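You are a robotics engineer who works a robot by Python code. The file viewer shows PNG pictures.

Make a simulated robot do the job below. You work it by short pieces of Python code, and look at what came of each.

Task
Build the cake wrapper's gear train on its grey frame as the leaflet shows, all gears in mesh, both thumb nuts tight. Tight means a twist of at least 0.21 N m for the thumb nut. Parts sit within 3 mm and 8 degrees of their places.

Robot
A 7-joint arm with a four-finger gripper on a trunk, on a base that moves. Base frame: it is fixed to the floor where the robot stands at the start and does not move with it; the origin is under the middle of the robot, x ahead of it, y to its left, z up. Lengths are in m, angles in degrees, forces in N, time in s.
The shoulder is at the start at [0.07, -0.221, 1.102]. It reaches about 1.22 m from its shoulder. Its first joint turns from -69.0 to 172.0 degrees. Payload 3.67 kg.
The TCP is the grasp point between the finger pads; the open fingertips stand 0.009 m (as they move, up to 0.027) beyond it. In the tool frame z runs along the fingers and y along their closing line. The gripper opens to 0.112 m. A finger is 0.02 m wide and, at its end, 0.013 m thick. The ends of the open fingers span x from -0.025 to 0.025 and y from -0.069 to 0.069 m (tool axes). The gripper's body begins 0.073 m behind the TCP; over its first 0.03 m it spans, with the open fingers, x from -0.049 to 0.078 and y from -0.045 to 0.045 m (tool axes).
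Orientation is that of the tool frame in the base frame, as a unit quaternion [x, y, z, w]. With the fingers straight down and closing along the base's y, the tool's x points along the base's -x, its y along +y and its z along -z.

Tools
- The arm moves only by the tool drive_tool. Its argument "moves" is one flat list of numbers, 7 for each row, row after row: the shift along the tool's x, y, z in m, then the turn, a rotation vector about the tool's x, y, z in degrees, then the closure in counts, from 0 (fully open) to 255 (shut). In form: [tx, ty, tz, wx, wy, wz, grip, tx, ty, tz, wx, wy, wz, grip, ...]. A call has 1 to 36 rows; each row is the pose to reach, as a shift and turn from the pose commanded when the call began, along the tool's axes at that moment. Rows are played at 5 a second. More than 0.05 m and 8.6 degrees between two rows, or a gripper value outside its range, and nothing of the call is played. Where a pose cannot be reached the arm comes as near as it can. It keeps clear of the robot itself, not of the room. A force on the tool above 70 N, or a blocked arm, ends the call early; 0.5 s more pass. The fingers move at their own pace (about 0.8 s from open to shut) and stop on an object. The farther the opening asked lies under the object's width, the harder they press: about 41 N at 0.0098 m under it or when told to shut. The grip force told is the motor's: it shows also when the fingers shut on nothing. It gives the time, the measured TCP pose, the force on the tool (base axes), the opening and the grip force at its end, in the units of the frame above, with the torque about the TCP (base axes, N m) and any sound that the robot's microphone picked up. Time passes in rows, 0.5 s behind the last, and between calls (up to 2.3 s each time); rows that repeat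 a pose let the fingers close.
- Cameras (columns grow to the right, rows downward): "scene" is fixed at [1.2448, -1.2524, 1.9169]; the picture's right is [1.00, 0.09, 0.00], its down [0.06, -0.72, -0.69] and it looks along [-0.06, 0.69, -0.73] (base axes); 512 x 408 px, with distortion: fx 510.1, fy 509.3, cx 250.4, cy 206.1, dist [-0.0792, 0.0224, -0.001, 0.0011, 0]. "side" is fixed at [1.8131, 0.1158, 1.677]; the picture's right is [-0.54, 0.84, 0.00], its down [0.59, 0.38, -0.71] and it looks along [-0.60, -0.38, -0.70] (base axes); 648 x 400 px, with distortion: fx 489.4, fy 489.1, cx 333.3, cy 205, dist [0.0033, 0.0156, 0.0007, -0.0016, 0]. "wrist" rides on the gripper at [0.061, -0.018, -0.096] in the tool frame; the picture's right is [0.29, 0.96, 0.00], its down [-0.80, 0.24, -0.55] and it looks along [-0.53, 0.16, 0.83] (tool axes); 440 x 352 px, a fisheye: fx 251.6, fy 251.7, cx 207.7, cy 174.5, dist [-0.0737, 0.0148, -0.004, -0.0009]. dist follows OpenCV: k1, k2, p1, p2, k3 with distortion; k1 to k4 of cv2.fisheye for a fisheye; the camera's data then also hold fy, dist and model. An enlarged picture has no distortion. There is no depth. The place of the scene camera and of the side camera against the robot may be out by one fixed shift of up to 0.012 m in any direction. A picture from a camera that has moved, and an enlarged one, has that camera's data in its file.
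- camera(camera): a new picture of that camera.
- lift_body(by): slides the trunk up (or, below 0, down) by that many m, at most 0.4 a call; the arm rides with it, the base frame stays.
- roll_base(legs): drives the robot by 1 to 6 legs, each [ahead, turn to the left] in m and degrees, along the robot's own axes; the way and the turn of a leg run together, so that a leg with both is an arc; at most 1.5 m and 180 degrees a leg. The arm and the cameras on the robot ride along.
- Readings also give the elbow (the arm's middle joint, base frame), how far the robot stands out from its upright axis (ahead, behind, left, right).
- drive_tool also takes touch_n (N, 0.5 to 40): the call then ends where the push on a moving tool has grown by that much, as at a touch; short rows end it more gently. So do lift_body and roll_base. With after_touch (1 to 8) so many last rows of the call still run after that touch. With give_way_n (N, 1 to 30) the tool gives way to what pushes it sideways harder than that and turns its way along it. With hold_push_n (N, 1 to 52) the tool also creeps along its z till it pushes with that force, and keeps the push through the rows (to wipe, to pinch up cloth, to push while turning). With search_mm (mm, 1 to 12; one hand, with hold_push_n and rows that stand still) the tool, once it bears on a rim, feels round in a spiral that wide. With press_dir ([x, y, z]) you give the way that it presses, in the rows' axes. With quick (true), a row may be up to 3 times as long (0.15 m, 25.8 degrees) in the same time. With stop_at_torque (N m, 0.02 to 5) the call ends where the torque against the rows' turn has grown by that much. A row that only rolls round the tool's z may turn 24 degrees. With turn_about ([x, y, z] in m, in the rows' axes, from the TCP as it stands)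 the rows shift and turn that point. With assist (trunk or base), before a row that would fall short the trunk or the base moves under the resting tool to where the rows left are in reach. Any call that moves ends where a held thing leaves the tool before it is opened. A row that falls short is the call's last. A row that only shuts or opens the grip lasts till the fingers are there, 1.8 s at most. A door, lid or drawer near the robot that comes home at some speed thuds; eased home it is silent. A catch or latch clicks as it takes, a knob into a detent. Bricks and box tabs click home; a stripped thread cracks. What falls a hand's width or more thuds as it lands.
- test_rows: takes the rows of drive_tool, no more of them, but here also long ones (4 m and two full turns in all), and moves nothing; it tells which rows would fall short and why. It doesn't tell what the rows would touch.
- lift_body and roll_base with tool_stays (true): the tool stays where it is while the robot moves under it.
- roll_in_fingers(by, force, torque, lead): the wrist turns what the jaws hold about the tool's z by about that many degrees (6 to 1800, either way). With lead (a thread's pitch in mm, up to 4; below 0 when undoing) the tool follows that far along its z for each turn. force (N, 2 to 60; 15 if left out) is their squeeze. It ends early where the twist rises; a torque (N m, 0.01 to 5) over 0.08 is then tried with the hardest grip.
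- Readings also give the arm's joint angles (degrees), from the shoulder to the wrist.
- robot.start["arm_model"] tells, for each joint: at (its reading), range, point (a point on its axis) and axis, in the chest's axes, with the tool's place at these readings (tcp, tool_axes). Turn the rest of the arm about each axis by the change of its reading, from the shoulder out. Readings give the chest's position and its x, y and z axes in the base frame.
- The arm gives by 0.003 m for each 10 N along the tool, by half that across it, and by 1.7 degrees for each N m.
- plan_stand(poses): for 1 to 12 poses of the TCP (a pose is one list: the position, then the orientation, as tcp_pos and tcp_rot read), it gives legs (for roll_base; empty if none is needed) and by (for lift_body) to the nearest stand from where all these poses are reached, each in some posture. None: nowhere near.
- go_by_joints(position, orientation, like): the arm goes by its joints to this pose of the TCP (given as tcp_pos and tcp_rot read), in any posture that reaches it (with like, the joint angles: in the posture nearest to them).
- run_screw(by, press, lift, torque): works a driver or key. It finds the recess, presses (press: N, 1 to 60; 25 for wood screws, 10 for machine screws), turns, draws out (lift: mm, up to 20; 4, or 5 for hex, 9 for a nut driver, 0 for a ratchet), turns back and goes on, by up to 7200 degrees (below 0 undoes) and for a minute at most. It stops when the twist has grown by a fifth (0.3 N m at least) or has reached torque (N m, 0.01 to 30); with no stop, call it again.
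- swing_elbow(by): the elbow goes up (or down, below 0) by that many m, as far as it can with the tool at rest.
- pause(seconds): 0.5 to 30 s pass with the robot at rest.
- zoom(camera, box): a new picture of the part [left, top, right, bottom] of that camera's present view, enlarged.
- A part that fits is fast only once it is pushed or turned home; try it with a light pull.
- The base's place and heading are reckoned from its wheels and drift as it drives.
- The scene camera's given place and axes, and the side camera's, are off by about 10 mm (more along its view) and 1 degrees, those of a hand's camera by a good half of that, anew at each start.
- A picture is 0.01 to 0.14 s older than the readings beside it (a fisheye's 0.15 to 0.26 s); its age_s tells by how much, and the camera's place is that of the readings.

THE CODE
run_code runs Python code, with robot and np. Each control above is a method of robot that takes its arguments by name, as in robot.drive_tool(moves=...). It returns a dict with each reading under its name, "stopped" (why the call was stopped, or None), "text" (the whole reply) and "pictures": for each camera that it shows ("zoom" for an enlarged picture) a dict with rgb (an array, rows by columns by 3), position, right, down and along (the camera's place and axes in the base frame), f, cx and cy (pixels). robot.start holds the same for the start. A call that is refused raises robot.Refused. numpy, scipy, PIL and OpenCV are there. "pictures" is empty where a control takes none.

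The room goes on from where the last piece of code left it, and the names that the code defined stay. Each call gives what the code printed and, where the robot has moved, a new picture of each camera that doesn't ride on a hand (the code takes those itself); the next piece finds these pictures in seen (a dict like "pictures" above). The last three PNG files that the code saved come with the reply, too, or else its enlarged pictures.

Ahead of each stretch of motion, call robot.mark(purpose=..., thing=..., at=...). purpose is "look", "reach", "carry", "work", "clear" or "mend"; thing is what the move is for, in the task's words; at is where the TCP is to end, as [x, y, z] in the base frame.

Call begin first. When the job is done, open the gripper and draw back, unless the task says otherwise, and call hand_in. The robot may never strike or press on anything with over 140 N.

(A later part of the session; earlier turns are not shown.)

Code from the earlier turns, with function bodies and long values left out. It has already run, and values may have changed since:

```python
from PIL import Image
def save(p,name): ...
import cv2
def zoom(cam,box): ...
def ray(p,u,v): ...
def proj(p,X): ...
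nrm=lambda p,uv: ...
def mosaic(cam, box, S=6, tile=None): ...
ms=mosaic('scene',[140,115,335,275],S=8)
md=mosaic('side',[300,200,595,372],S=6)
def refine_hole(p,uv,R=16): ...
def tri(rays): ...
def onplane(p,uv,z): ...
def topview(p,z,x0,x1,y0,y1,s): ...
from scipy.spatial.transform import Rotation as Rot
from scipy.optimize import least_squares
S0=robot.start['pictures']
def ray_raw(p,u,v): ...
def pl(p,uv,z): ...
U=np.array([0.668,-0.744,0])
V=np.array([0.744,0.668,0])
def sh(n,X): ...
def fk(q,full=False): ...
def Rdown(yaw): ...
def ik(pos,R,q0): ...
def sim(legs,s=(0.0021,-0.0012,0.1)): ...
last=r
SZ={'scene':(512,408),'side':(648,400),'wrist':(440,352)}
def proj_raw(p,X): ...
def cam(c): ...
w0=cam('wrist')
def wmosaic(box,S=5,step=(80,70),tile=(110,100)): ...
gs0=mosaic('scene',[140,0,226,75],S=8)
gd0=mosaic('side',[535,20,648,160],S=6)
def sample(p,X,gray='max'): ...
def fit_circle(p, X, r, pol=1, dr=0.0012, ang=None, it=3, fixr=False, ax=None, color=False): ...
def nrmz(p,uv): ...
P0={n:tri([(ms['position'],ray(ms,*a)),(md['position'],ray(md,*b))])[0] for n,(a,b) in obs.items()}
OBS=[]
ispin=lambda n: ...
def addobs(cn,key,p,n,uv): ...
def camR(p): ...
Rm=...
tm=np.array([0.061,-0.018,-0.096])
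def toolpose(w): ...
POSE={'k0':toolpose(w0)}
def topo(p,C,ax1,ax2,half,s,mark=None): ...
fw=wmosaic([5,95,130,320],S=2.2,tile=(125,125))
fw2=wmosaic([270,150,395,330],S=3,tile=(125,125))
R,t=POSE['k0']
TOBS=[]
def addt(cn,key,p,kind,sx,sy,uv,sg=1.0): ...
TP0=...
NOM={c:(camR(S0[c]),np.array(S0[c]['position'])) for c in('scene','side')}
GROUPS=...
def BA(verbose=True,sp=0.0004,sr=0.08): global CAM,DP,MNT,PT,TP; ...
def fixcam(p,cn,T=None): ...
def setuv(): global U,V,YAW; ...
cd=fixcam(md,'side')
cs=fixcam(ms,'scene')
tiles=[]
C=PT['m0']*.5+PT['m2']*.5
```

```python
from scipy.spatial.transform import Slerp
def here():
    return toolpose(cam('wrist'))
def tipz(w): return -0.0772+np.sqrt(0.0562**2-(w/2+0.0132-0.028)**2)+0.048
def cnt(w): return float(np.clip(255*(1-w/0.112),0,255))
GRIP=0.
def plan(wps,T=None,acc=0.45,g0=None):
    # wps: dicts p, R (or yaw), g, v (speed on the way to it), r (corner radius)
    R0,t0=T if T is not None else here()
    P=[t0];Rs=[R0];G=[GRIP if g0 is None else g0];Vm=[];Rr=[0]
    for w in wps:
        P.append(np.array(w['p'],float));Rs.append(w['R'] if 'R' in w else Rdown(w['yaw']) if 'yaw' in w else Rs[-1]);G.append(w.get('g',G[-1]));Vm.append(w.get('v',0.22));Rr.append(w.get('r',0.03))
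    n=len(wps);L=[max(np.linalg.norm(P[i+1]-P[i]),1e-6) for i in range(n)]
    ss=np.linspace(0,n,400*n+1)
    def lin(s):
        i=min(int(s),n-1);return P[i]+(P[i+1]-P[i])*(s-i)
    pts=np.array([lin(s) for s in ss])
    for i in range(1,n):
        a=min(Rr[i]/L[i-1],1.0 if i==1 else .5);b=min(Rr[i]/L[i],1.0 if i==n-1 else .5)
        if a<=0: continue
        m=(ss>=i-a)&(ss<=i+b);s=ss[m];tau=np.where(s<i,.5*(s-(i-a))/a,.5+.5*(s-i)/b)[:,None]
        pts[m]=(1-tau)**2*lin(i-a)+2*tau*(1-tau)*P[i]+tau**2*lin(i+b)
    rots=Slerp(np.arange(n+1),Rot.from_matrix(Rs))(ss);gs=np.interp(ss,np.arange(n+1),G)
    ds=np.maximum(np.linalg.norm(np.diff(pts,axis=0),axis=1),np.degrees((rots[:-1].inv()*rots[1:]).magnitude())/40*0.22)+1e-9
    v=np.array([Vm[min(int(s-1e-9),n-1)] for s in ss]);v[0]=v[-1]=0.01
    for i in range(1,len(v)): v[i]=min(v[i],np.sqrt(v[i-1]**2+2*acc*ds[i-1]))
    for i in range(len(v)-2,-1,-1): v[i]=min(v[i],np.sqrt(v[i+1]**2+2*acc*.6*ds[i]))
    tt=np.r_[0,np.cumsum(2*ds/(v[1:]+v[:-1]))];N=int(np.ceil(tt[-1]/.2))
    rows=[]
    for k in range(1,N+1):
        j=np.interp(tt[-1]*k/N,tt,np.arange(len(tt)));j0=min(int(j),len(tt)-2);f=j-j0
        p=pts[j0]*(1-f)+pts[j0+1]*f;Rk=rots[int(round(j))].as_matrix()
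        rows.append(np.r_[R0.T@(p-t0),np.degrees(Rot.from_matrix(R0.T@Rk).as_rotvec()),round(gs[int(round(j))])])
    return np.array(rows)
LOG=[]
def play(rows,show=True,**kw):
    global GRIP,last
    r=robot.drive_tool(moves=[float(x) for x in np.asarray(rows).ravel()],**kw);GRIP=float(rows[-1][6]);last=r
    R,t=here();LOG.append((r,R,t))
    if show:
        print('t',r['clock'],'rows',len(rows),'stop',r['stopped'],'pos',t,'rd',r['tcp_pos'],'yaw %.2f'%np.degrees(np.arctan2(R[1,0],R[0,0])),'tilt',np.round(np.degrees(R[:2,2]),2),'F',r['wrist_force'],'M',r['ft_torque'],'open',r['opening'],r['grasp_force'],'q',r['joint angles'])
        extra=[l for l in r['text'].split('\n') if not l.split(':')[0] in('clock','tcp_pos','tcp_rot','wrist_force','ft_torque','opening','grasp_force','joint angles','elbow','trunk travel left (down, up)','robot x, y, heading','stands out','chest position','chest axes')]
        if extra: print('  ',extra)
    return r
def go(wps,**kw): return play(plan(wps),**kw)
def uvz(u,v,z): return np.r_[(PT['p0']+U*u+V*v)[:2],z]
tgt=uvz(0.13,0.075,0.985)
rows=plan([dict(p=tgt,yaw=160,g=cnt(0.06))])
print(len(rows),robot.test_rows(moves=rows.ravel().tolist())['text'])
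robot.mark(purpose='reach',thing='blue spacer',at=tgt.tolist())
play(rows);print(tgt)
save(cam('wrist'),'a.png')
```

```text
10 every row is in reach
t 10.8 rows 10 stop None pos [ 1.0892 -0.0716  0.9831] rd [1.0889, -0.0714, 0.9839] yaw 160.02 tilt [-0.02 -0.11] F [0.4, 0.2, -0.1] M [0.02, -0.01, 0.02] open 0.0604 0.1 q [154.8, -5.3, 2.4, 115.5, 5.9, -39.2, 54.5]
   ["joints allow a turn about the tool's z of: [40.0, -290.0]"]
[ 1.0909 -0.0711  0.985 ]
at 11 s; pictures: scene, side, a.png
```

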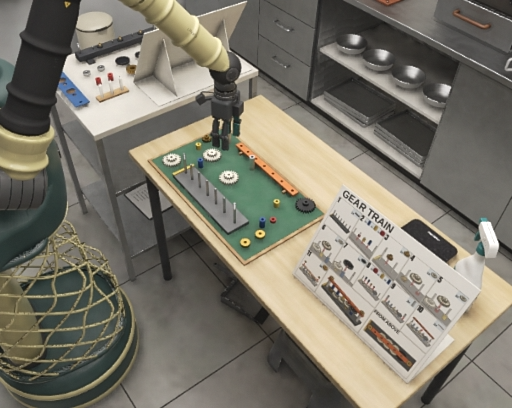

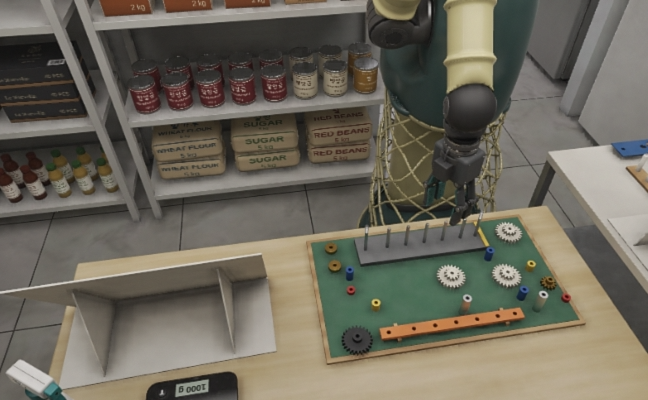

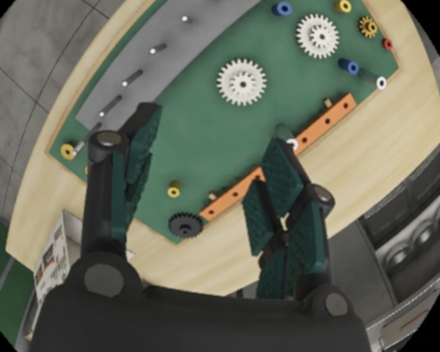

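```python
def zat(cn,X,half,T=None,full=None):
    # enlarged picture round a 3D point, with calibrated pose
    full=full or cam(cn);fc=fixcam(full,cn,T)
    if (np.array(X)-fc['position'])@fc['along']<0.02: return None
    c=proj_raw(fc,X);w,h=SZ[cn]
    if not(3<c[0]<w-3 and 3<c[1]<h-3): return None
    hp=half*full['f']/np.linalg.norm(np.array(X)-fc['position'])
    hx=min(max(hp,w/12),w/2);hy=min(max(hp,h/12),h/2)
    l=np.clip(c[0]-hx,0,w-2*hx);t=np.clip(c[1]-hy,0,h-2*hy)
    return fixcam(zoom(cn,[l,t,l+2*hx,t+2*hy]),cn,T)
def rad(n): return (0.0031 if n in('p0','p6') else 0.0024) if ispin(n) else 0.0047 if n[0]=='h' else 0.0045 if n[:4]=='post' else 0.0042
def blob(p,X,r,pol,srch,ax=None):
    e1,e2=(np.array([1.,0,0]),np.array([0,1.,0])) if ax is None else ax
    s=r/12;hf=srch+1.5*r
    im=topo(p,X,e1,e2,(hf,hf),s).max(2).astype(np.float32)
    yy,xx=np.mgrid[-17:18,-17:18];rr=np.hypot(xx,yy);tp=(pol*np.clip(rr-12,-1.5,1.5)).astype(np.float32)
    m=cv2.matchTemplate(im,tp,cv2.TM_CCOEFF_NORMED,mask=(rr<17.5).astype(np.float32));m=np.nan_to_num(m,posinf=0,neginf=0)
    j,i=np.unravel_index(m.argmax(),m.shape)
    return np.array(X)+((i+17)*s-hf)*e1+((j+17)*s-hf)*e2,m.max()
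GONE=set()
def wobs(key,srch=0.003,names=None,add=True):
    full=cam('wrist');T=toolpose(full);POSE[key]=T;out={}
    for n in names or PT:
        if n in GONE or n[0] in 'mf' or n in('b0','b1','b2','b3') or n[:3]=='nut' and names is None: continue
        p=zat('wrist',PT[n],0.012,T,full)
        if p is None: continue
        pol=-1 if ispin(n) else 1
        X,sc=blob(p,PT[n],rad(n),pol,srch)
        if sc<0.75: continue
        X,rr,e=fit_circle(p,X,rad(n),pol,dr=0.001)
        if e>0.09 or abs(rr-rad(n))>0.0004: continue
        out[n]=X
        if add: OBS.append(('wrist',key,n,nrmz(p,proj(p,X)),0.0005))
    print(key,{n:np.round([(X-PT[n])@U*1000,(X-PT[n])@V*1000],2).tolist() for n,X in out.items()})
    return out
def sobs(key,srch=0.003,T=None,add=True):
    R,t=T or POSE[key];ims=[];out=[]
    for cn in('scene','side'):
        d=CAM[cn][1]-t;d/=np.linalg.norm(d);sy=1 if d@R[:,1]>0 else -1
        if abs(d@R[:,1])<0.2: continue
        p=zat(cn,R@np.array([0,sy*.04,-.106])+t,0.04)
        if p is None: continue
        for kind in('s1','s2'):
            for sx in(1,-1):
                X0=R@(TP[kind]*[sx,sy,1])+t;ax=(R[:,0],R[:,2])
                X,sc=blob(p,X0,0.0011,1,srch,ax)
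                uv=proj(p,X).round().astype(int);im=cv2.resize(cv2.getRectSubPix(p['rgb'],(30,30),tuple(map(float,proj(p,X)))),(120,120),interpolation=cv2.INTER_CUBIC);ims.append(im)
                out.append((cn,kind,sx,np.round(R.T@(X-X0)*1000,1)[[0,2]].tolist(),round(float(sc),2)))
                if add and sc>0.6: TOBS.append((cn,key,(kind,sx,sy),nrmz(p,proj(p,X)),0.6/p['f']))
    return out,ims
wobs('k1',srch=0.006)
o,ims=sobs('k1',srch=0.005,add=False);print(o);Image.fromarray(np.hstack(ims)).save('a.png')
for a in(28,60,100,-60):
    print(a,robot.test_rows(moves=[0,0,0,0,0,a,118])['text'])
```

```text
k1 {'black': [-2.41, -4.44], 'blueA': [2.32, -4.51], 'blueB': [1.87, -2.64], 'h0': [1.75, -4.98], 'h1': [1.26, -4.88], 'h2': [0.64, -4.81], 'h5': [-1.02, -4.64], 'h6': [-1.63, -4.46], 'p2': [0.89, -1.43], 'p3': [0.18, -1.4], 'p4': [-0.58, -1.47], 'p5': [-1.11, -1.49], 'postA': [2.85, -5.22], 'wB': [2.05, -3.54], 'wC': [0.63, -2.94], 'yelA': [2.87, -3.5], 'yelB': [-1.56, -3.42]}
[('scene', 's1', 1, [0.1, -4.0], 0.64), ('scene', 's1', -1, [0.3, -4.0], 0.61), ('scene', 's2', 1, [0.1, -4.2], 0.62), ('scene', 's2', -1, [-4.4, 4.7], 0.75), ('side', 's1', 1, [1.3, -2.9], 0.73), ('side', 's1', -1, [1.3, -2.9], 0.69), ('side', 's2', 1, [1.2, -3.1], 0.8), ('side', 's2', -1, [1.1, -3.1], 0.75)]
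28 every row is in reach
60 every row is in reach
100 every row is in reach
-60 every row is in reach
at 11 s; pictures: scene, side, a.png
```

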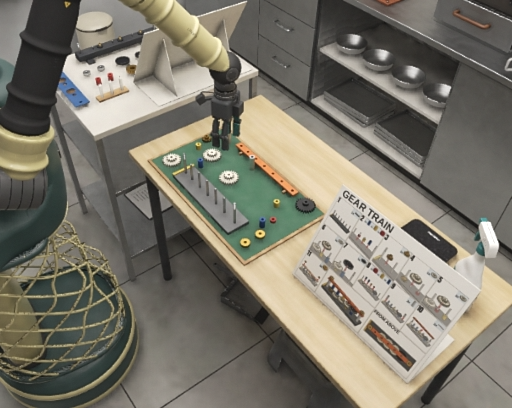

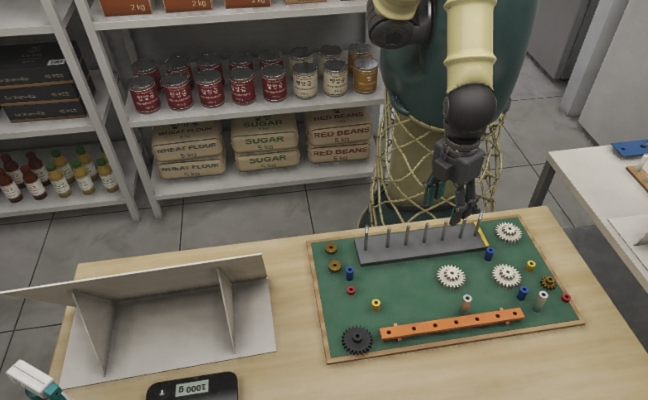

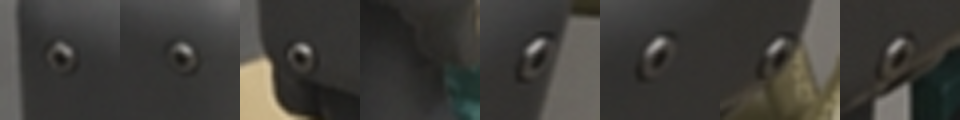

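```python
def sobs(key,srch=0.003,T=None,add=True):
    R,t=T or POSE[key];ims=[];out=[]
    yy,xx=np.mgrid[-22:23,-22:23];rr=np.hypot(xx,yy)*0.1
    tp=(np.exp(-((rr-1.3)/.45)**2)-0.8*np.exp(-(rr/.7)**2)-0.3*np.exp(-((rr-2.1)/.3)**2)).astype(np.float32)
    for cn in('scene','side'):
        d=CAM[cn][1]-t;d/=np.linalg.norm(d);sy=1 if d@R[:,1]>0 else -1
        if abs(d@R[:,1])<0.2: continue
        p=zat(cn,R@np.array([0,sy*.04,-.106])+t,0.04)
        if p is None: continue
        L=[];hf=srch+0.0023
        for kind in('s1','s2'):
            for sx in(1,-1):
                X0=R@(TP[kind]*[sx,sy,1])+t
                im=topo(p,X0,R[:,0],R[:,2],(hf,hf),0.0001).astype(np.float32)[...,2]
                L.append((kind,sx,X0,np.nan_to_num(cv2.matchTemplate(np.log(im+10),tp,cv2.TM_CCOEFF_NORMED,mask=(rr<2.25).astype(np.float32)),posinf=0,neginf=0)))
        tot=sum(l[3] for l in L);j0,i0=np.unravel_index(tot.argmax(),tot.shape)
        for kind,sx,X0,m in L:
            mm=np.full_like(m,-1);mm[max(j0-5,0):j0+6,max(i0-5,0):i0+6]=m[max(j0-5,0):j0+6,max(i0-5,0):i0+6]
            j,i=np.unravel_index(mm.argmax(),m.shape);sc=mm.max()
            X=X0+((i+22)*1e-4-hf)*R[:,0]+((j+22)*1e-4-hf)*R[:,2]
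            out.append((cn[:2],np.round(R.T@(X-X0)*1000,1)[[0,2]].tolist(),round(float(sc),2)))
            if add and sc>0.35: TOBS.append((cn,key,(kind,sx,sy),nrmz(p,proj(p,X)),0.6/p['f']))
    return out
print(sobs('k1',srch=0.006))
TOBS=[o for o in TOBS if o[:3]!=('side','k0',('kn',-1,1))]
s=BA(sp=0.0008,sr=0.1);setuv()
print(TP)
for n in('m0','p0','p1','p2','p3','p4','p5','p6','blueC'): print(n,PT[n],np.round([(PT[n]-PT['p0'])@U*1000,(PT[n]-PT['p0'])@V*1000,(PT[n][2]-PT['m0'][2])*1000],1))
wobs('k1',add=False);print(sobs('k1',add=False))
```

```text
[('sc', [-0.0, -4.3], 0.58), ('sc', [0.1, -4.4], 0.59), ('sc', [0.0, -4.6], 0.6), ('sc', [-0.2, -4.5], 0.66), ('si', [1.1, -3.2], 0.45), ('si', [1.2, -3.2], 0.45), ('si', [0.9, -3.5], 0.33), ('si', [0.9, -3.4], 0.42)]
rms 0.5075968890595817 cams [ 0.2293 -1.0763 -0.0495] [-0.0022  0.011  -0.0013] [-0.1532  0.0126  0.0708] [-0.0082 -0.0004 -0.0121] mount [ 0.1831 -0.264   0.0555] [ 0.0094 -0.002  -0.0047]
dp {'k0': ([-0.05, 0.12, 0.01], [-0.59, -0.03, -1.36]), 'k1': ([0.2, -0.14, -0.04], [0.6, 0.02, 1.39])}
{'kn': array([ 0.0259,  0.0695, -0.0392]), 'bs': array([ 0.0261,  0.028 , -0.0777]), 'po': array([0.0248, 0.0562, 0.009 ]), 'pi': array([0.0052, 0.0562, 0.0091]), 's1': array([ 0.0189,  0.0407, -0.1279]), 's2': array([ 0.0189,  0.0407, -0.086 ])}
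m0 [0.8142 0.0408 0.7597] [-138.7  -54.4    0. ]
p0 [ 0.9475 -0.0258  0.8582] [ 0.   0.  98.5]
p1 [ 0.9731 -0.054   0.8385] [38.1  0.1 78.9]
p2 [ 1.0036 -0.0878  0.8385] [83.7  0.1 78.8]
p3 [ 1.034  -0.1216  0.8385] [129.1   0.1  78.8]
p4 [ 1.0645 -0.1555  0.8385] [174.7  -0.   78.9]
p5 [ 1.095  -0.1892  0.8385] [220.2   0.   78.8]
p6 [ 1.1304 -0.2286  0.8582] [273.1   0.1  98.5]
blueC [ 1.2128 -0.2222  0.7912] [323.6  65.4  31.5]
k1 {'black': [-1.61, -2.31], 'blueA': [0.52, -2.44], 'blueB': [0.2, -1.52], 'h0': [0.26, -2.91], 'h1': [-0.0, -2.81], 'h2': [-0.33, -2.69], 'h5': [-1.06, -2.46], 'h6': [-1.32, -2.36], 'p2': [-0.18, -0.98], 'p4': [-0.69, -0.92], 'p5': [-0.83, -0.95], 'postA': [0.77, -2.89], 'wB': [0.39, -1.93], 'wC': [-0.27, -1.75], 'yelA': [0.73, -2.01], 'yelB': [-1.2, -1.94]}
[('sc', [0.1, -1.1], 0.61), ('sc', [0.1, -1.1], 0.53), ('sc', [0.1, -1.0], 0.78), ('sc', [0.0, -1.0], 0.68), ('si', [-1.1, -2.0], 0.47), ('si', [-0.9, -2.0], 0.42), ('si', [-1.2, -2.4], 0.34), ('si', [-1.0, -2.1], 0.45)]
at 11 s; pictures: 181_zoom.png, 183_zoom.png, 185_zoom.png
```

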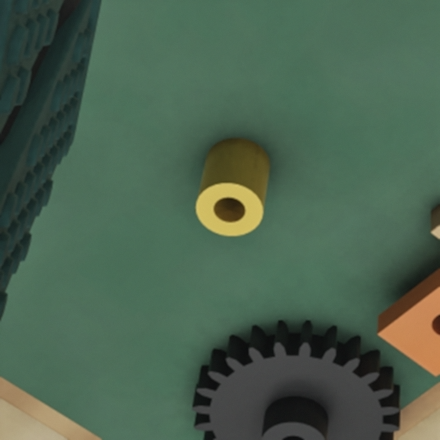

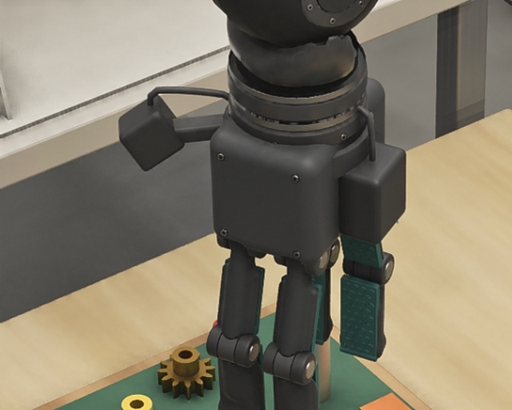

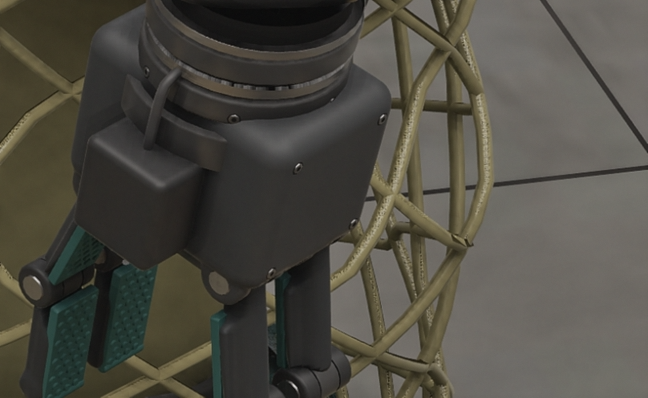

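```python
def vpose(key):
    d=DP[key];return Rot.from_rotvec(d[:3]).as_matrix()@POSE[key][0],POSE[key][1]+d[3:]
s=BA(sp=0.0015,sr=0.12);setuv()
print('pitch',np.linalg.norm(PT['p5']-PT['p1'])/4,'mat',PT['m0'][2])
Tv=vpose('k1');print(Tv)
tgt=PT['blueC']+[0,0,0.027+0.018]
rows=plan([dict(p=tgt+[0,0,0.035],yaw=YAW,g=cnt(0.034),r=0.06),dict(p=tgt,v=0.12)],T=Tv)
robot.mark(purpose='reach',thing='blue spacer',at=tgt.tolist())
play(rows);print(tgt)
save(cam('wrist'),'a.png')
wobs('k2',srch=0.005);print(sobs('k2',srch=0.005))
s=BA(sp=0.0015,sr=0.12);setuv();print('pitch',np.linalg.norm(PT['p5']-PT['p1'])/4,'mat',PT['m0'][2])
Tv=vpose('k2');print(Tv,PT['blueC'])
save(zat('scene',PT['blueC']+[0,0,.03],0.09),'b.png');save(zat('side',PT['blueC']+[0,0,.03],0.09),'c.png')
```

```text
rms 0.48777196832585673 cams [ 0.2342 -1.0828 -0.0273] [-0.0021  0.0127 -0.0025] [-0.1495  0.0075  0.0927] [-0.0093 -0.0003 -0.0128] mount [ 0.1934 -0.2834  0.0409] [ 0.0094 -0.002  -0.0045]
dp {'k0': ([-0.05, 0.13, 0.02], [-0.54, -0.19, -1.46]), 'k1': ([0.22, -0.14, -0.03], [0.57, 0.16, 1.52])}
pitch 0.04545191322991493 mat 0.7601062487886717
(array([[-0.9396,  0.3422,  0.002 ],
       [ 0.3422,  0.9396,  0.002 ],
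       [-0.0012,  0.0026, -1.    ]]), array([ 1.0898, -0.0714,  0.9846]))
t 13.1 rows 9 stop None pos [ 1.2109 -0.2217  0.836 ] rd [1.2114, -0.2208, 0.8353] yaw 131.89 tilt [-0.5  -0.26] F [0.3, 0.6, -0.2] M [-0.02, 0.01, 0.0] open 0.0346 0.1 q [139.0, 5.1, -12.8, 112.1, 10.0, -27.7, 60.9]
   ["joints allow a turn about the tool's z of: [140.0, -300.0]"]
[ 1.2127 -0.2218  0.8366]
k2 {'black': [-1.55, -2.46], 'h4': [-0.22, -3.19], 'h5': [-0.63, -2.94], 'h6': [-1.14, -2.77], 'yelB': [-1.06, -1.94]}
[('sc', [-0.6, -2.3], 0.46), ('sc', [-0.6, -2.1], 0.56), ('sc', [-0.7, -2.5], 0.37), ('sc', [-0.7, -2.3], 0.41), ('si', [-0.1, -1.4], 0.64), ('si', [-0.1, -1.4], 0.65), ('si', [-0.1, -1.5], 0.57), ('si', [-0.2, -1.5], 0.62)]
rms 0.5112787684102676 cams [ 0.221  -1.0689 -0.0213] [-0.0017  0.0115 -0.0018] [-0.1449  0.0109  0.0949] [-0.0086 -0.0002 -0.0128] mount [ 0.2246 -0.2911  0.0906] [ 0.0094 -0.0018 -0.0046]
  out ('side', 'k0', ('bs', -1, -1)) [ 3.8775 -2.5406]
dp {'k0': ([-0.04, 0.16, 0.07], [-0.88, -0.14, -1.93]), 'k1': ([0.23, -0.11, 0.02], [0.34, 0.13, 0.85]), 'k2': ([0.02, -0.07, -0.15], [0.52, -0.02, 0.74])}
pitch 0.045507107495174816 mat 0.7590741328572864
(array([[-0.6658,  0.7461, -0.0074],
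       [ 0.7461,  0.6658, -0.0041],
       [ 0.0019, -0.0083, -1.    ]]), array([ 1.2114, -0.2217,  0.8367])) [ 1.2126 -0.2221  0.7906]
at 13 s; pictures: scene, side, a.png, b.png, c.png
```

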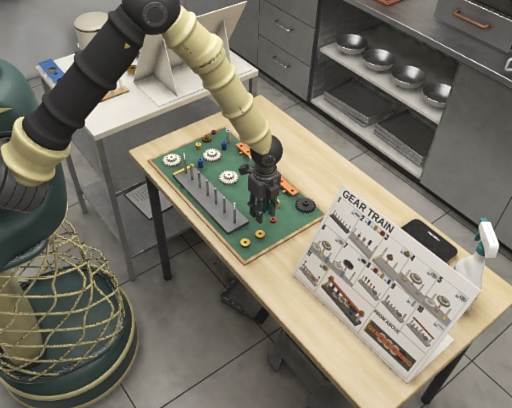

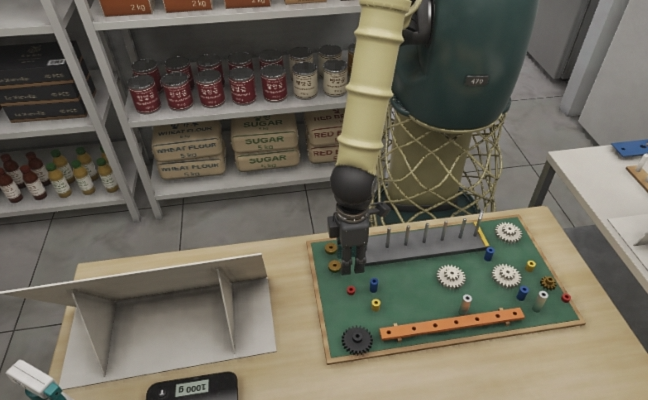

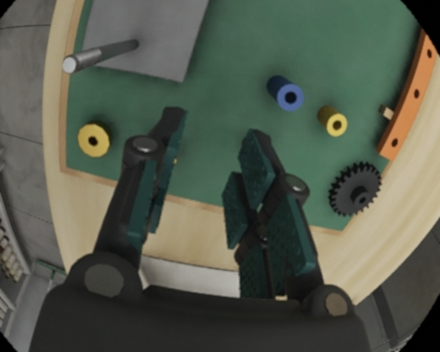

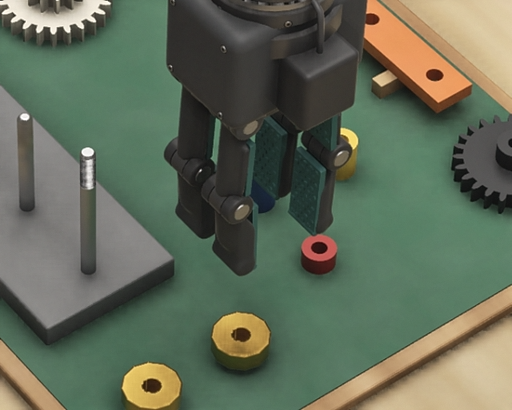

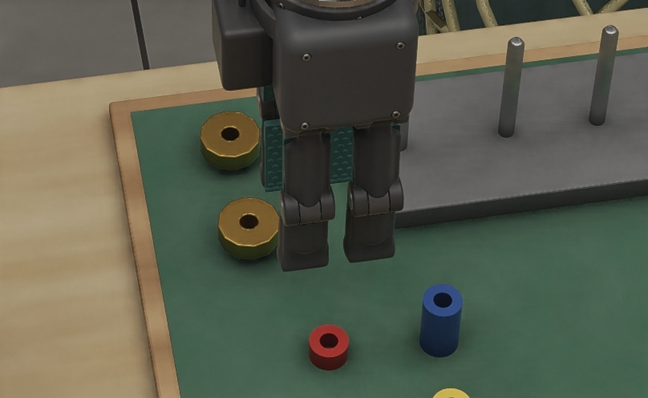

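```python
print(last['text'])
md2=fixcam(mosaic('side',[300,200,595,372],S=6),'side')
C=PT['m0']*.5+PT['m2']*.5
Image.fromarray(topo(md2,C+[0,0,.0315],U,-V,(.29,.17),.0004)).save('a.png')
cd=fixcam(md,'side')
for n in PT:
    if n[0] in 'mf' or n in('b0','b1','b2','b3') or ispin(n): continue
    X,sc=blob(md2,PT[n],rad(n),1,0.004);print(n,np.round((X-PT[n])[:2]*1000,1),round(float(sc),2),end='; ')
full=cam('wrist');fc=fixcam(full,'wrist',Tv)
Xb=pl(fc,(290,97),PT['blueC'][2]);print('\n',Xb,(Xb-PT['p0'])@U,(Xb-PT['p0'])@V)
for cn in('wrist','side','scene'):
    p=zat(cn,Xb,0.015,Tv);X,sc=blob(p,Xb,.0042,1,.004);print(cn,sc,fit_circle(p,X,.0042))
```

```text
clock: 13.1
tcp_pos: [1.2114, -0.2208, 0.8353]
tcp_rot: [0.408, 0.913, -0.002, -0.002]
wrist_force: [0.3, 0.6, -0.2]
ft_torque: [-0.02, 0.01, 0.0]
opening: 0.0346
grasp_force: 0.1
joint angles: [139.0, 5.1, -12.8, 112.1, 10.0, -27.7, 60.9]
elbow: [0.9675, -0.2813, 1.468]
joints allow a turn about the tool's z of: [140.0, -300.0]
trunk travel left (down, up): [-0.55, 0.29]
robot x, y, heading: [0.4557, -0.3047, 34.5]
stands out: [0.739, 0.28, 0.3, 0.425]
chest position: [0.4539, -0.3041, 1.1021]
chest axes: [[0.8223, 0.569, -0.0001], [-0.569, 0.8223, 0.0001], [0.0001, 0.0, 1.0]]
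black [-0.2  0.2] 0.98; blueA [ 0.2 -0.1] 0.99; blueB [-0.1 -0.2] 0.98; blueC [3.7 0.5] 0.38; h0 [-0.1 -0.1] 0.97; h1 [-0.1 -0.1] 0.98; h2 [-0.1 -0.1] 0.98; h3 [-0.1 -0.1] 0.96; h4 [ 0.3 -0.1] 0.97; h5 [ 0.3 -0.1] 0.96; h6 [-0.1 -0.1] 0.97; nutA [-0.2 -0.1] 0.97; nutB [-0.2 -0.1] 0.97; pinion [ 0.2 -0.2] 0.98; postA [0.1 0.1] 0.98; postB [0.1 0.1] 0.98; redA [-0.2 -0.2] 0.98; redB [-0.2 -0.2] 0.99; wA [-0.1 -0.2] 0.98; wB [ 0.2 -0.1] 0.98; wC [-0.2 -0.2] 0.98; yelA [ 0.2 -0.1] 0.98; yelB [0.2 0.2] 0.98; 
 [ 1.2099 -0.1602  0.7906] 0.2758050792831452 0.10480926176372043
wrist 0.9780204 (array([ 1.2107, -0.16  ,  0.7906]), np.float64(0.00422944197555903), np.float64(0.010779432283021459))
side 0.995212 (array([ 1.2111, -0.1604,  0.7906]), np.float64(0.004166448356627907), np.float64(0.023844932472239493))
scene 0.41360557 (array([ 1.212 , -0.1544,  0.7906]), np.float64(0.004300630922814793), np.float64(0.3440555584127608))
at 13 s; pictures: a.png
```

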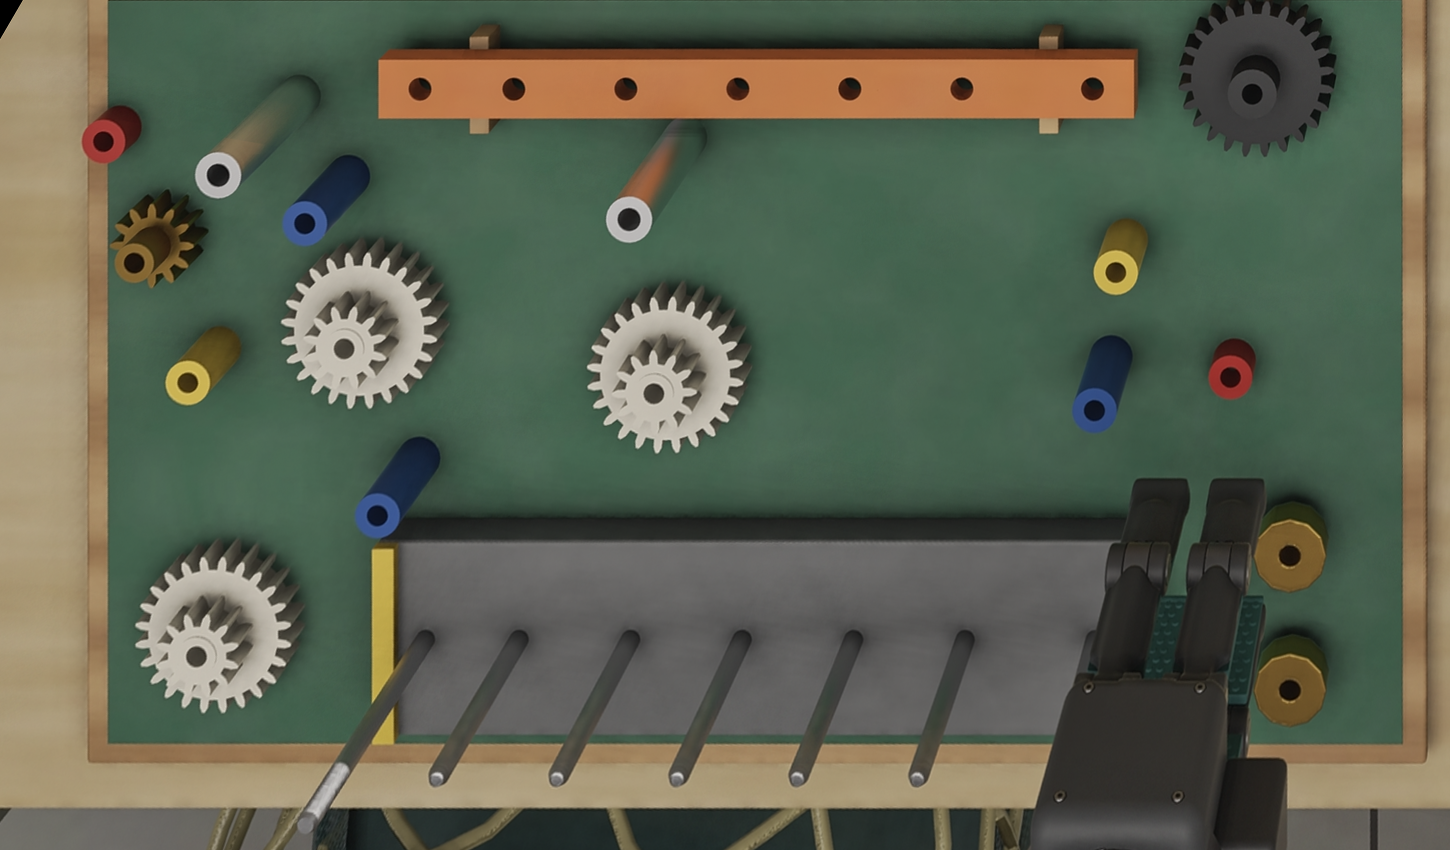

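```python
Xb=np.array([1.2109,-0.1602,PT['blueC'][2]])
GONE.add('blueC')
MAT=PT['m0'][2]
Tv=vpose('k2')
tgt=np.r_[Xb[:2],MAT+0.015+0.0268]
rows=plan([dict(p=np.r_[Xb[:2],0.834],yaw=YAW,r=0.014,v=0.15),dict(p=tgt,v=0.07)],T=Tv)
robot.mark(purpose='reach',thing='blue spacer',at=tgt.tolist())
play(rows);print(tgt)
save(cam('wrist'),'a.png')
wobs('k3',srch=0.004);print(sobs('k3',srch=0.004))
s=BA(sp=0.001,sr=0.12);setuv();print('pitch',np.linalg.norm(PT['p5']-PT['p1'])/4,'mat',PT['m0'][2])
Tv=vpose('k3');print(Tv)
p=zat('wrist',Xb,0.03,Tv);save(p,'b.png');X,sc=blob(p,Xb,.0042,1,.004);X,rr,e=fit_circle(p,X,.0042);print(X,rr,e,Tv[0].T@(X-Tv[1]))
save(zat('side',Xb,0.05),'c.png')
```

```text
t 14.7 rows 6 stop None pos [ 1.212  -0.1592  0.8011] rd [1.2105, -0.1588, 0.8002] yaw 132.27 tilt [ 0.04 -0.09] F [-1.2, 0.4, -0.2] M [-0.01, 0.01, 0.0] open 0.0346 0.0 q [133.9, 1.4, -9.2, 108.2, 12.5, -26.5, 63.7]
   ["joints allow a turn about the tool's z of: [130.0, -300.0]"]
[ 1.2109 -0.1602  0.8009]
k3 {'h3': [1.3, 0.14], 'h4': [0.77, 0.04], 'h5': [0.17, 0.03], 'h6': [-0.56, -0.01], 'redB': [-1.41, 1.58]}
[('sc', [1.9, 1.6], 0.45), ('sc', [1.8, 1.5], 0.44), ('sc', [1.8, 1.6], 0.32), ('sc', [1.9, 1.7], 0.51), ('si', [0.1, -1.8], 0.61), ('si', [0.3, -1.7], 0.61), ('si', [0.1, -2.1], 0.57), ('si', [0.2, -1.9], 0.61)]
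rms 0.6429538812337299 cams [ 0.2345 -1.084  -0.0642] [-0.0024  0.0103 -0.0017] [-0.1327  0.0105  0.0427] [-0.0074 -0.0006 -0.0125] mount [ 0.1881 -0.3026  0.1209] [ 0.0095 -0.002  -0.0048]
  out ('wrist', 'k2', 'black') [ 0.6286 -3.1118]
  out ('side', 'k0', ('bs', -1, -1)) [ 2.9849 -3.256 ]
dp {'k0': ([-0.05, 0.15, 0.06], [-0.71, 0.4, -2.22]), 'k1': ([0.24, -0.12, 0.01], [0.64, 0.31, 0.35]), 'k2': ([-0.02, -0.08, -0.15], [0.88, -0.08, 0.26]), 'k3': ([-0.03, 0.07, 0.04], [-0.79, -0.68, 0.74])}
pitch 0.045554089503315374 mat 0.7584203204804209
(array([[-0.6732,  0.7395, -0.0004],
       [ 0.7395,  0.6732, -0.0022],
       [-0.0013, -0.0018, -1.    ]]), array([ 1.2112, -0.1599,  0.8018]))
[ 1.2111 -0.1598  0.7906] 0.004181610172647036 0.006738887264835743 [ 0.0001 -0.0001  0.0112]
at 15 s; pictures: scene, side, a.png, b.png, c.png
```

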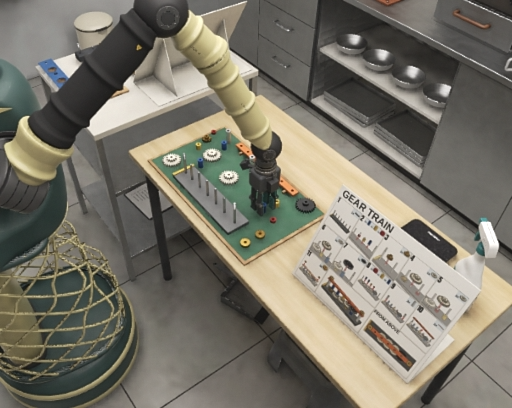

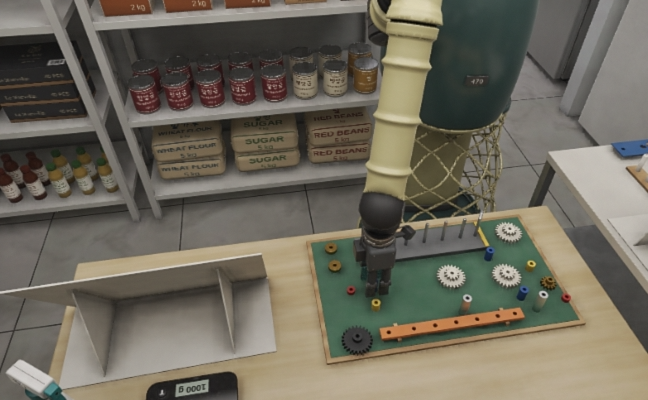

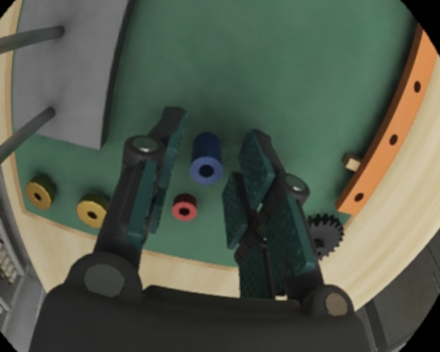

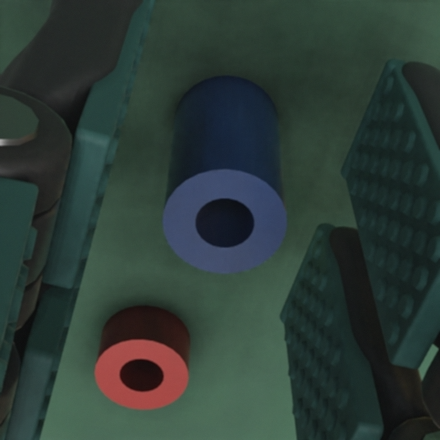

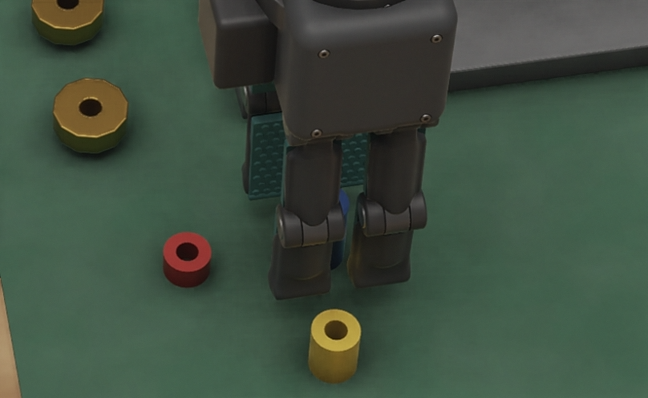

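```python
MAT=PT['m0'][2]
def griprow(g): return np.array([[0,0,0,0,0,0,g]],float)
zb=Tv[1][2]-MAT  # part's underside below the TCP
tgt=PT['p5']+[0,0,zb+0.007]
rows=plan([dict(p=np.r_[Tv[1][:2],tgt[2]+0.012],yaw=YAW,r=0.06),dict(p=tgt+[0,0,0.012],r=0.03),dict(p=tgt,v=0.08)],T=Tv,g0=255)
robot.mark(purpose='carry',thing='blue spacer',at=tgt.tolist())
play(np.vstack([griprow(255),rows]));print(tgt,zb)
save(cam('wrist'),'a.png')
wobs('k4',srch=0.004);print(sobs('k4',srch=0.004))
s=BA(sp=0.001,sr=0.12);setuv();print('pitch',np.linalg.norm(PT['p5']-PT['p1'])/4,'mat',PT['m0'][2])
Tv=vpose('k4');print(Tv,'pin in tool',Tv[0].T@(PT['p5']-Tv[1]))
Xt=Tv[1]+Tv[0]@[0,0,zb-0.0315]
p=zat('wrist',Xt,0.03,Tv);X,sc=blob(p,Xt,.0042,1,.004);X,rr,e=fit_circle(p,X,.0042);print(X,rr,e,Tv[0].T@(X-Tv[1]))
save(p,'a.png');save(zat('side',PT['p5'],0.03),'b.png');save(zat('scene',PT['p5'],0.03),'c.png')
```

```text
t 17.5 rows 9 stop None pos [ 1.0948 -0.1896  0.8849] rd [1.0942, -0.1892, 0.886] yaw 132.32 tilt [0.17 0.07] F [0.5, -0.2, -0.3] M [0.02, -0.03, 0.0] open 0.0144 41.0 q [149.2, -2.4, -7.7, 125.7, 14.5, -24.4, 63.7]
   ["joints allow a turn about the tool's z of: [60.0, -310.0]"]
[ 1.0951 -0.1891  0.8877] 0.0434104376528025
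k4 {'black': [-0.89, -1.17], 'h1': [0.02, -0.99], 'h3': [-0.2, -1.03], 'h4': [-0.19, -0.91], 'h5': [-0.35, -0.96], 'h6': [-0.6, -1.16], 'p3': [-0.38, -0.1], 'p4': [-0.66, -0.07], 'postB': [-0.0, -0.76], 'wC': [-0.25, -0.39], 'yelB': [-0.66, -0.76]}
[('sc', [0.9, -0.4], 0.25), ('sc', [1.2, -0.2], 0.48), ('sc', [1.2, -0.2], 0.33), ('sc', [1.3, 0.0], 0.49), ('si', [0.3, -1.6], 0.65), ('si', [0.3, -1.6], 0.68), ('si', [0.2, -1.7], 0.66), ('si', [0.3, -1.8], 0.7)]
rms 0.7134676469627595 cams [ 0.2198 -1.0522 -0.0989] [-0.0025  0.0103 -0.0016] [-0.1058  0.0104 -0.0116] [-0.0071 -0.0016 -0.0126] mount [ 0.2752 -0.2717  0.1423] [ 0.0093 -0.0017 -0.0046]
  out ('wrist', 'k3', 'redB') [-4.3282  0.6854]
  out ('side', 'k0', ('bs', -1, -1)) [ 5.3544 -2.6526]
  out ('side', 'k3', ('s1', 1, 1)) [-0.961  -3.1184]
dp {'k0': ([0.01, 0.2, 0.04], [-0.49, 0.58, -2.37]), 'k1': ([0.29, -0.09, -0.02], [0.67, 0.37, 0.19]), 'k2': ([0.03, -0.06, -0.12], [0.87, -0.13, -0.02]), 'k3': ([0.01, 0.11, 0.09], [-0.85, -0.78, 0.49]), 'k4': ([-0.02, -0.12, 0.02], [-0.14, -0.1, 0.72])}
pitch 0.04556004577390042 mat 0.7580131240467726
(array([[-0.6735,  0.7392,  0.005 ],
       [ 0.7392,  0.6735,  0.0009],
       [-0.0027,  0.0043, -1.    ]]), array([ 1.0946, -0.1897,  0.8856])) pin in tool [0.0004 0.0005 0.0486]
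[ 1.096  -0.1908  0.8737] 0.004282750566960097 0.026500046757193974 [-0.0018  0.0002  0.0119]
at 17 s; pictures: scene, side, a.png, b.png, c.png
```

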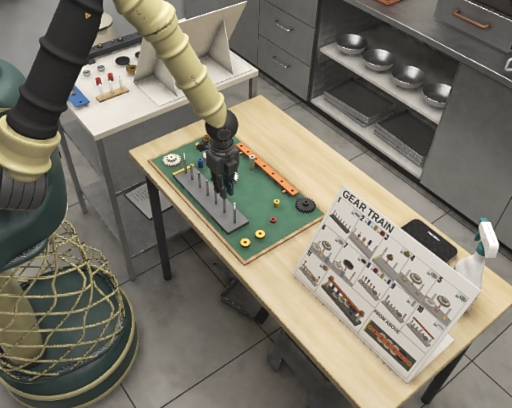

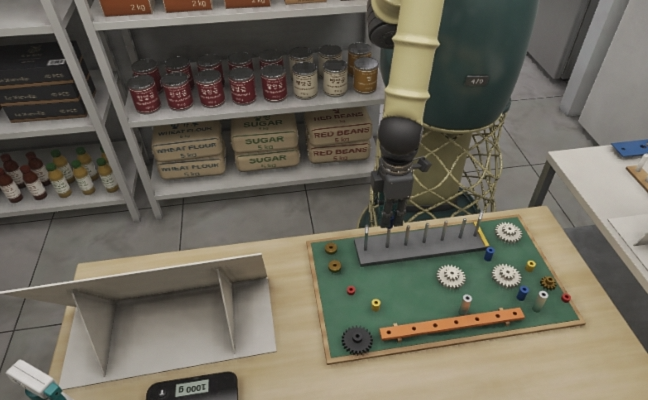

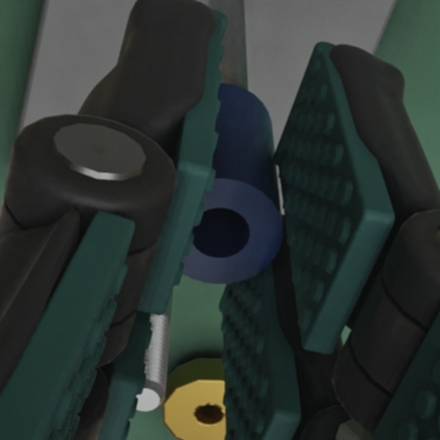

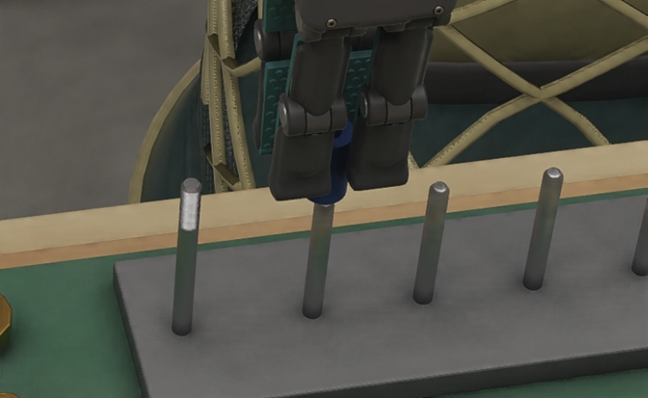

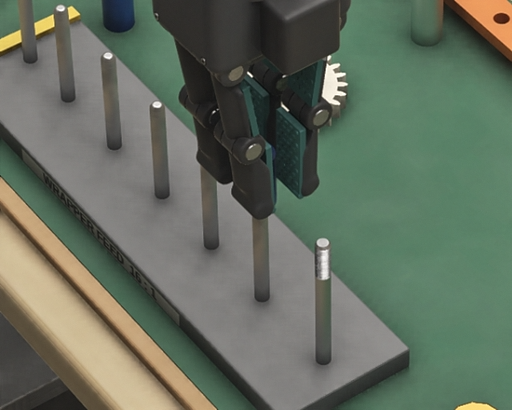

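```python
def circ(C,r,ax=None,n=48):
    e1,e2=(np.array([1.,0,0]),np.array([0,1.,0])) if ax is None else ax
    a=np.linspace(0,2*np.pi,n,endpoint=False);return np.array(C)+r*(np.outer(np.cos(a),e1)+np.outer(np.sin(a),e2))
def crop(p,X,half,out=600,marks=(),gain=1.0):
    c=proj(p,X);hp=half*p['f']/((np.array(X)-p['position'])@p['along']);s=out/(2*hp)
    M=np.array([[s,0,out/2-s*c[0]],[0,s,out/2-s*c[1]]])
    im=cv2.warpAffine(p['rgb'],M,(out,out),flags=cv2.INTER_CUBIC)
    if gain!=1: im=(255*(im/255.)**(1/gain)).astype(np.uint8)
    for pts,col in marks:
        for q in proj(p,np.atleast_2d(pts)): cv2.circle(im,(int(round((q[0]-c[0])*s+out/2)),int(round((q[1]-c[1])*s+out/2))),1,col,-1)
    return im
R,t=Tv
def pinmarks(n): return [(circ(PT[n]-[0,0,d],.004,n=16),(0,255,0)) for d in(.012,.03,.0665)]
pw=zat('wrist',t+R@[0,0,.025],0.03,Tv);pd=zat('side',PT['p5'],.02);ps=zat('scene',PT['p5'],.02)
rowsim=[]
for dx,dz in((0,-.0027),(-.0018,0)):
    top=t+R@[dx,0,zb-.0315+dz];bot=t+R@[dx,0,zb+dz]
    mk=[(circ(top,.009),(255,0,0)),(circ(top,.0043),(255,0,0)),(circ(bot,.009),(255,255,0))]+pinmarks('p5')
    rowsim.append(np.hstack([crop(p,t+R@[0,0,.032],.026,520,mk,1.4) for p in(pw,pd,ps)]))
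Image.fromarray(np.vstack(rowsim)).save('a.png')
```

```text
at 17 s; pictures: a.png
```

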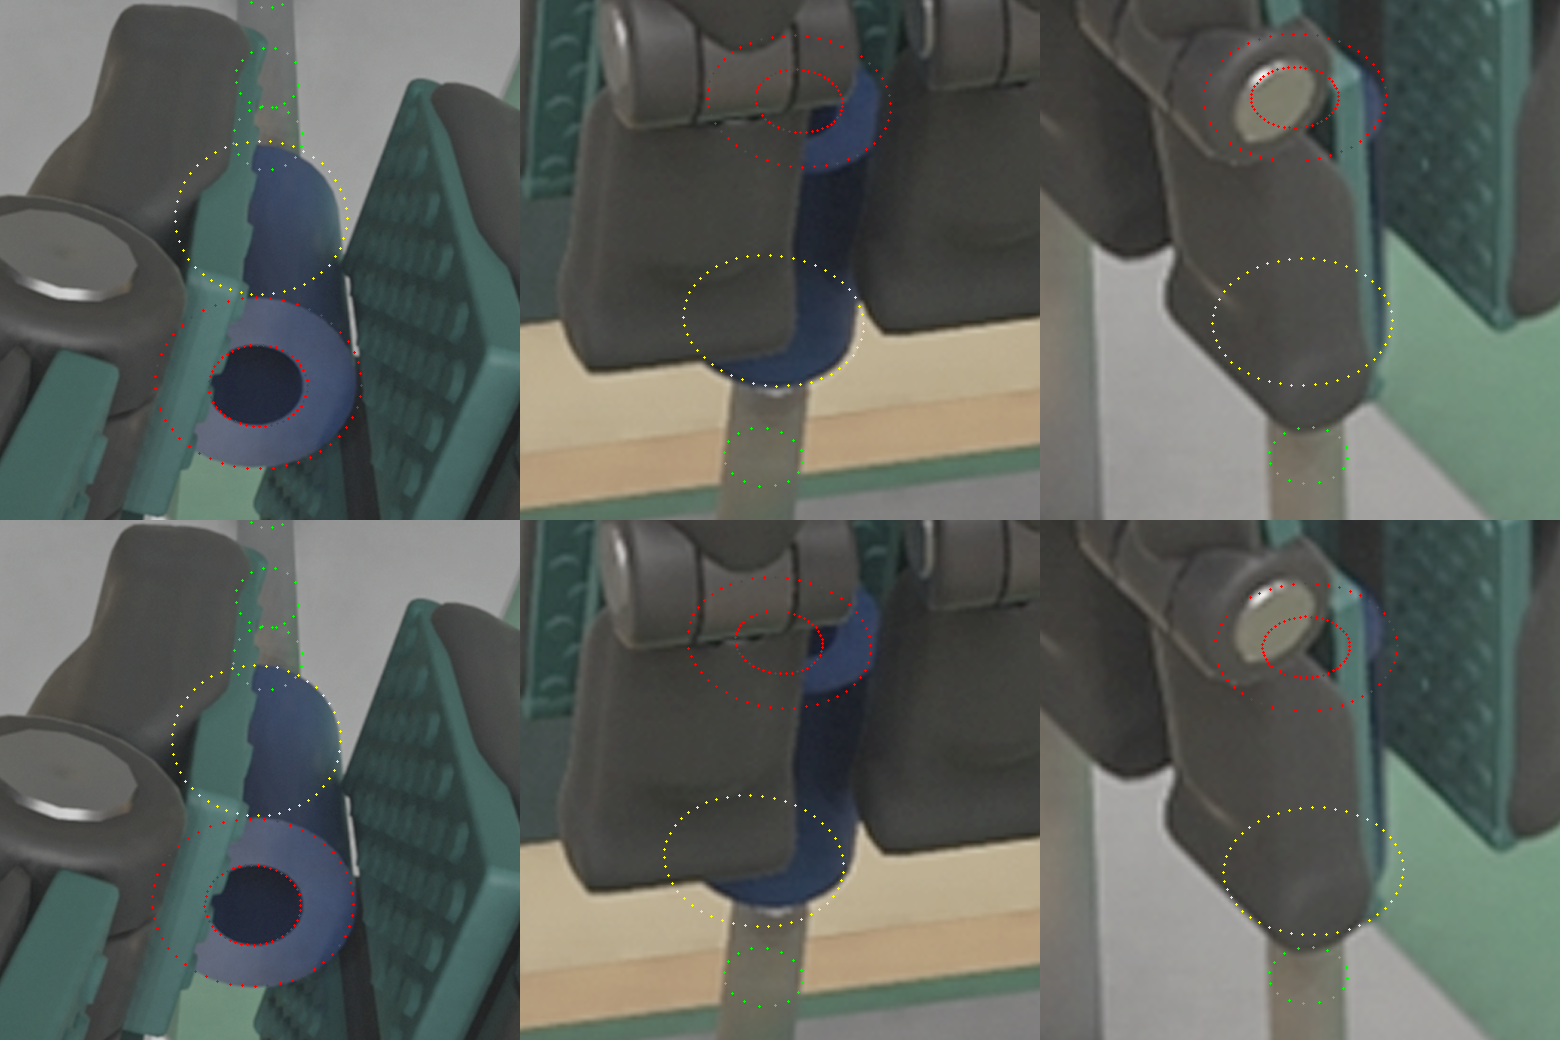

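```python
def yawof(R): return np.degrees(np.arctan2(R[1,0],R[0,0]))
def rowto(T,p,R,g): return np.r_[T[0].T@(np.array(p)-T[1]),np.degrees(Rot.from_matrix(T[0].T@R).as_rotvec()),g]
def insert_rows(T,b,pin,zseat,yaw=None,over=0.0015,axis=None,ztop=None):
    Rt=Rdown(yawof(T[0]) if yaw is None else yaw)
    if axis is not None:
        a=np.array(axis)/np.linalg.norm(axis);Rt=Rt@Rot.from_rotvec(np.cross(a,[0,0,1.])).as_matrix()
    P=PT[pin];z0=(T[1]+T[0]@b)[2];ztop=P[2] if ztop is None else ztop
    zs=[max(ztop+0.003,z0-0.004)];zs+=list(np.linspace(zs[0],zseat-over,int(np.ceil((zs[0]-zseat+over)/0.005))+1)[1:])
    return np.array([rowto(T,np.r_[P[:2],z]-Rt@b,Rt,GRIP) for z in zs]),np.r_[P[:2],zseat]-Rt@b
MAT=PT['m0'][2];FT=MAT+0.0123
b=np.array([-0.0002,-0.0001,zb-0.0024])
rows,tgt=insert_rows(Tv,b,'p5',FT,over=0.002)
robot.mark(purpose='carry',thing='blue spacer',at=tgt.tolist())
play(rows,touch_n=7);print(tgt)
def loc(key,srch=0.004,ba=True,**kw):
    global Tv
    import io,contextlib
    with contextlib.redirect_stdout(io.StringIO()):
        o=wobs(key,srch=srch);so=sobs(key,srch=srch)
        s=BA(sp=0.001,sr=0.12);setuv()
    Tv=vpose(key);print(key,'n wrist',len(o),'screws',[x[2] for x in so],'rms %.2f'%np.sqrt(np.mean(s.fun**2)),'pos',Tv[1],'yaw %.2f'%yawof(Tv[0]),'tilt',np.round(np.degrees(Tv[0][:2,2]),2))
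    return Tv
loc('k5');MAT=PT['m0'][2];print('underside above mat',(Tv[1]+Tv[0]@b)[2]-MAT,'xy err',(Tv[1]+Tv[0]@b-PT['p5'])[:2])
def views(X,half=0.04,name='a.png',marks=(),cams=('wrist','side','scene'),gain=1.2,out=520):
    ims=[]
    for cn in cams:
        p=zat(cn,X,half*1.1,Tv)
        if p is not None: ims.append(crop(p,X,half,out,marks,gain))
    Image.fromarray(np.hstack(ims)).save(name)
views(PT['p5']-[0,0,.045])
```

```text
t 21.4 rows 16 stop stopped in row 16: the force on the tool changed by as much as was asked; the commanded pose now lies on the row's line, as far along as the tool got pos [ 1.0948 -0.1893  0.8141] rd [1.0935, -0.1879, 0.8144] yaw 132.20 tilt [ 0.23 -0.  ] F [-1.7, -0.3, 2.1] M [-0.02, 0.08, -0.01] open 0.0144 41.1 q [141.2, -0.6, -6.5, 124.9, 15.6, -16.9, 62.7]
   ["joints allow a turn about the tool's z of: [90.0, -310.0]", "stopped in row 16: the force on the tool changed by as much as was asked; the commanded pose now lies on the row's line, as far along as the tool got"]
[ 1.0949 -0.1887  0.8113]
k5 n wrist 7 screws [0.28, 0.43, 0.32, 0.46, 0.61, 0.59, 0.62, 0.63] rms 0.72 pos [ 1.0948 -0.1887  0.814 ] yaw 132.35 tilt [0.24 0.05]
underside above mat 0.015084558329866438 xy err [0.0001 0.0001]
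at 21 s; pictures: scene, side, a.png
```

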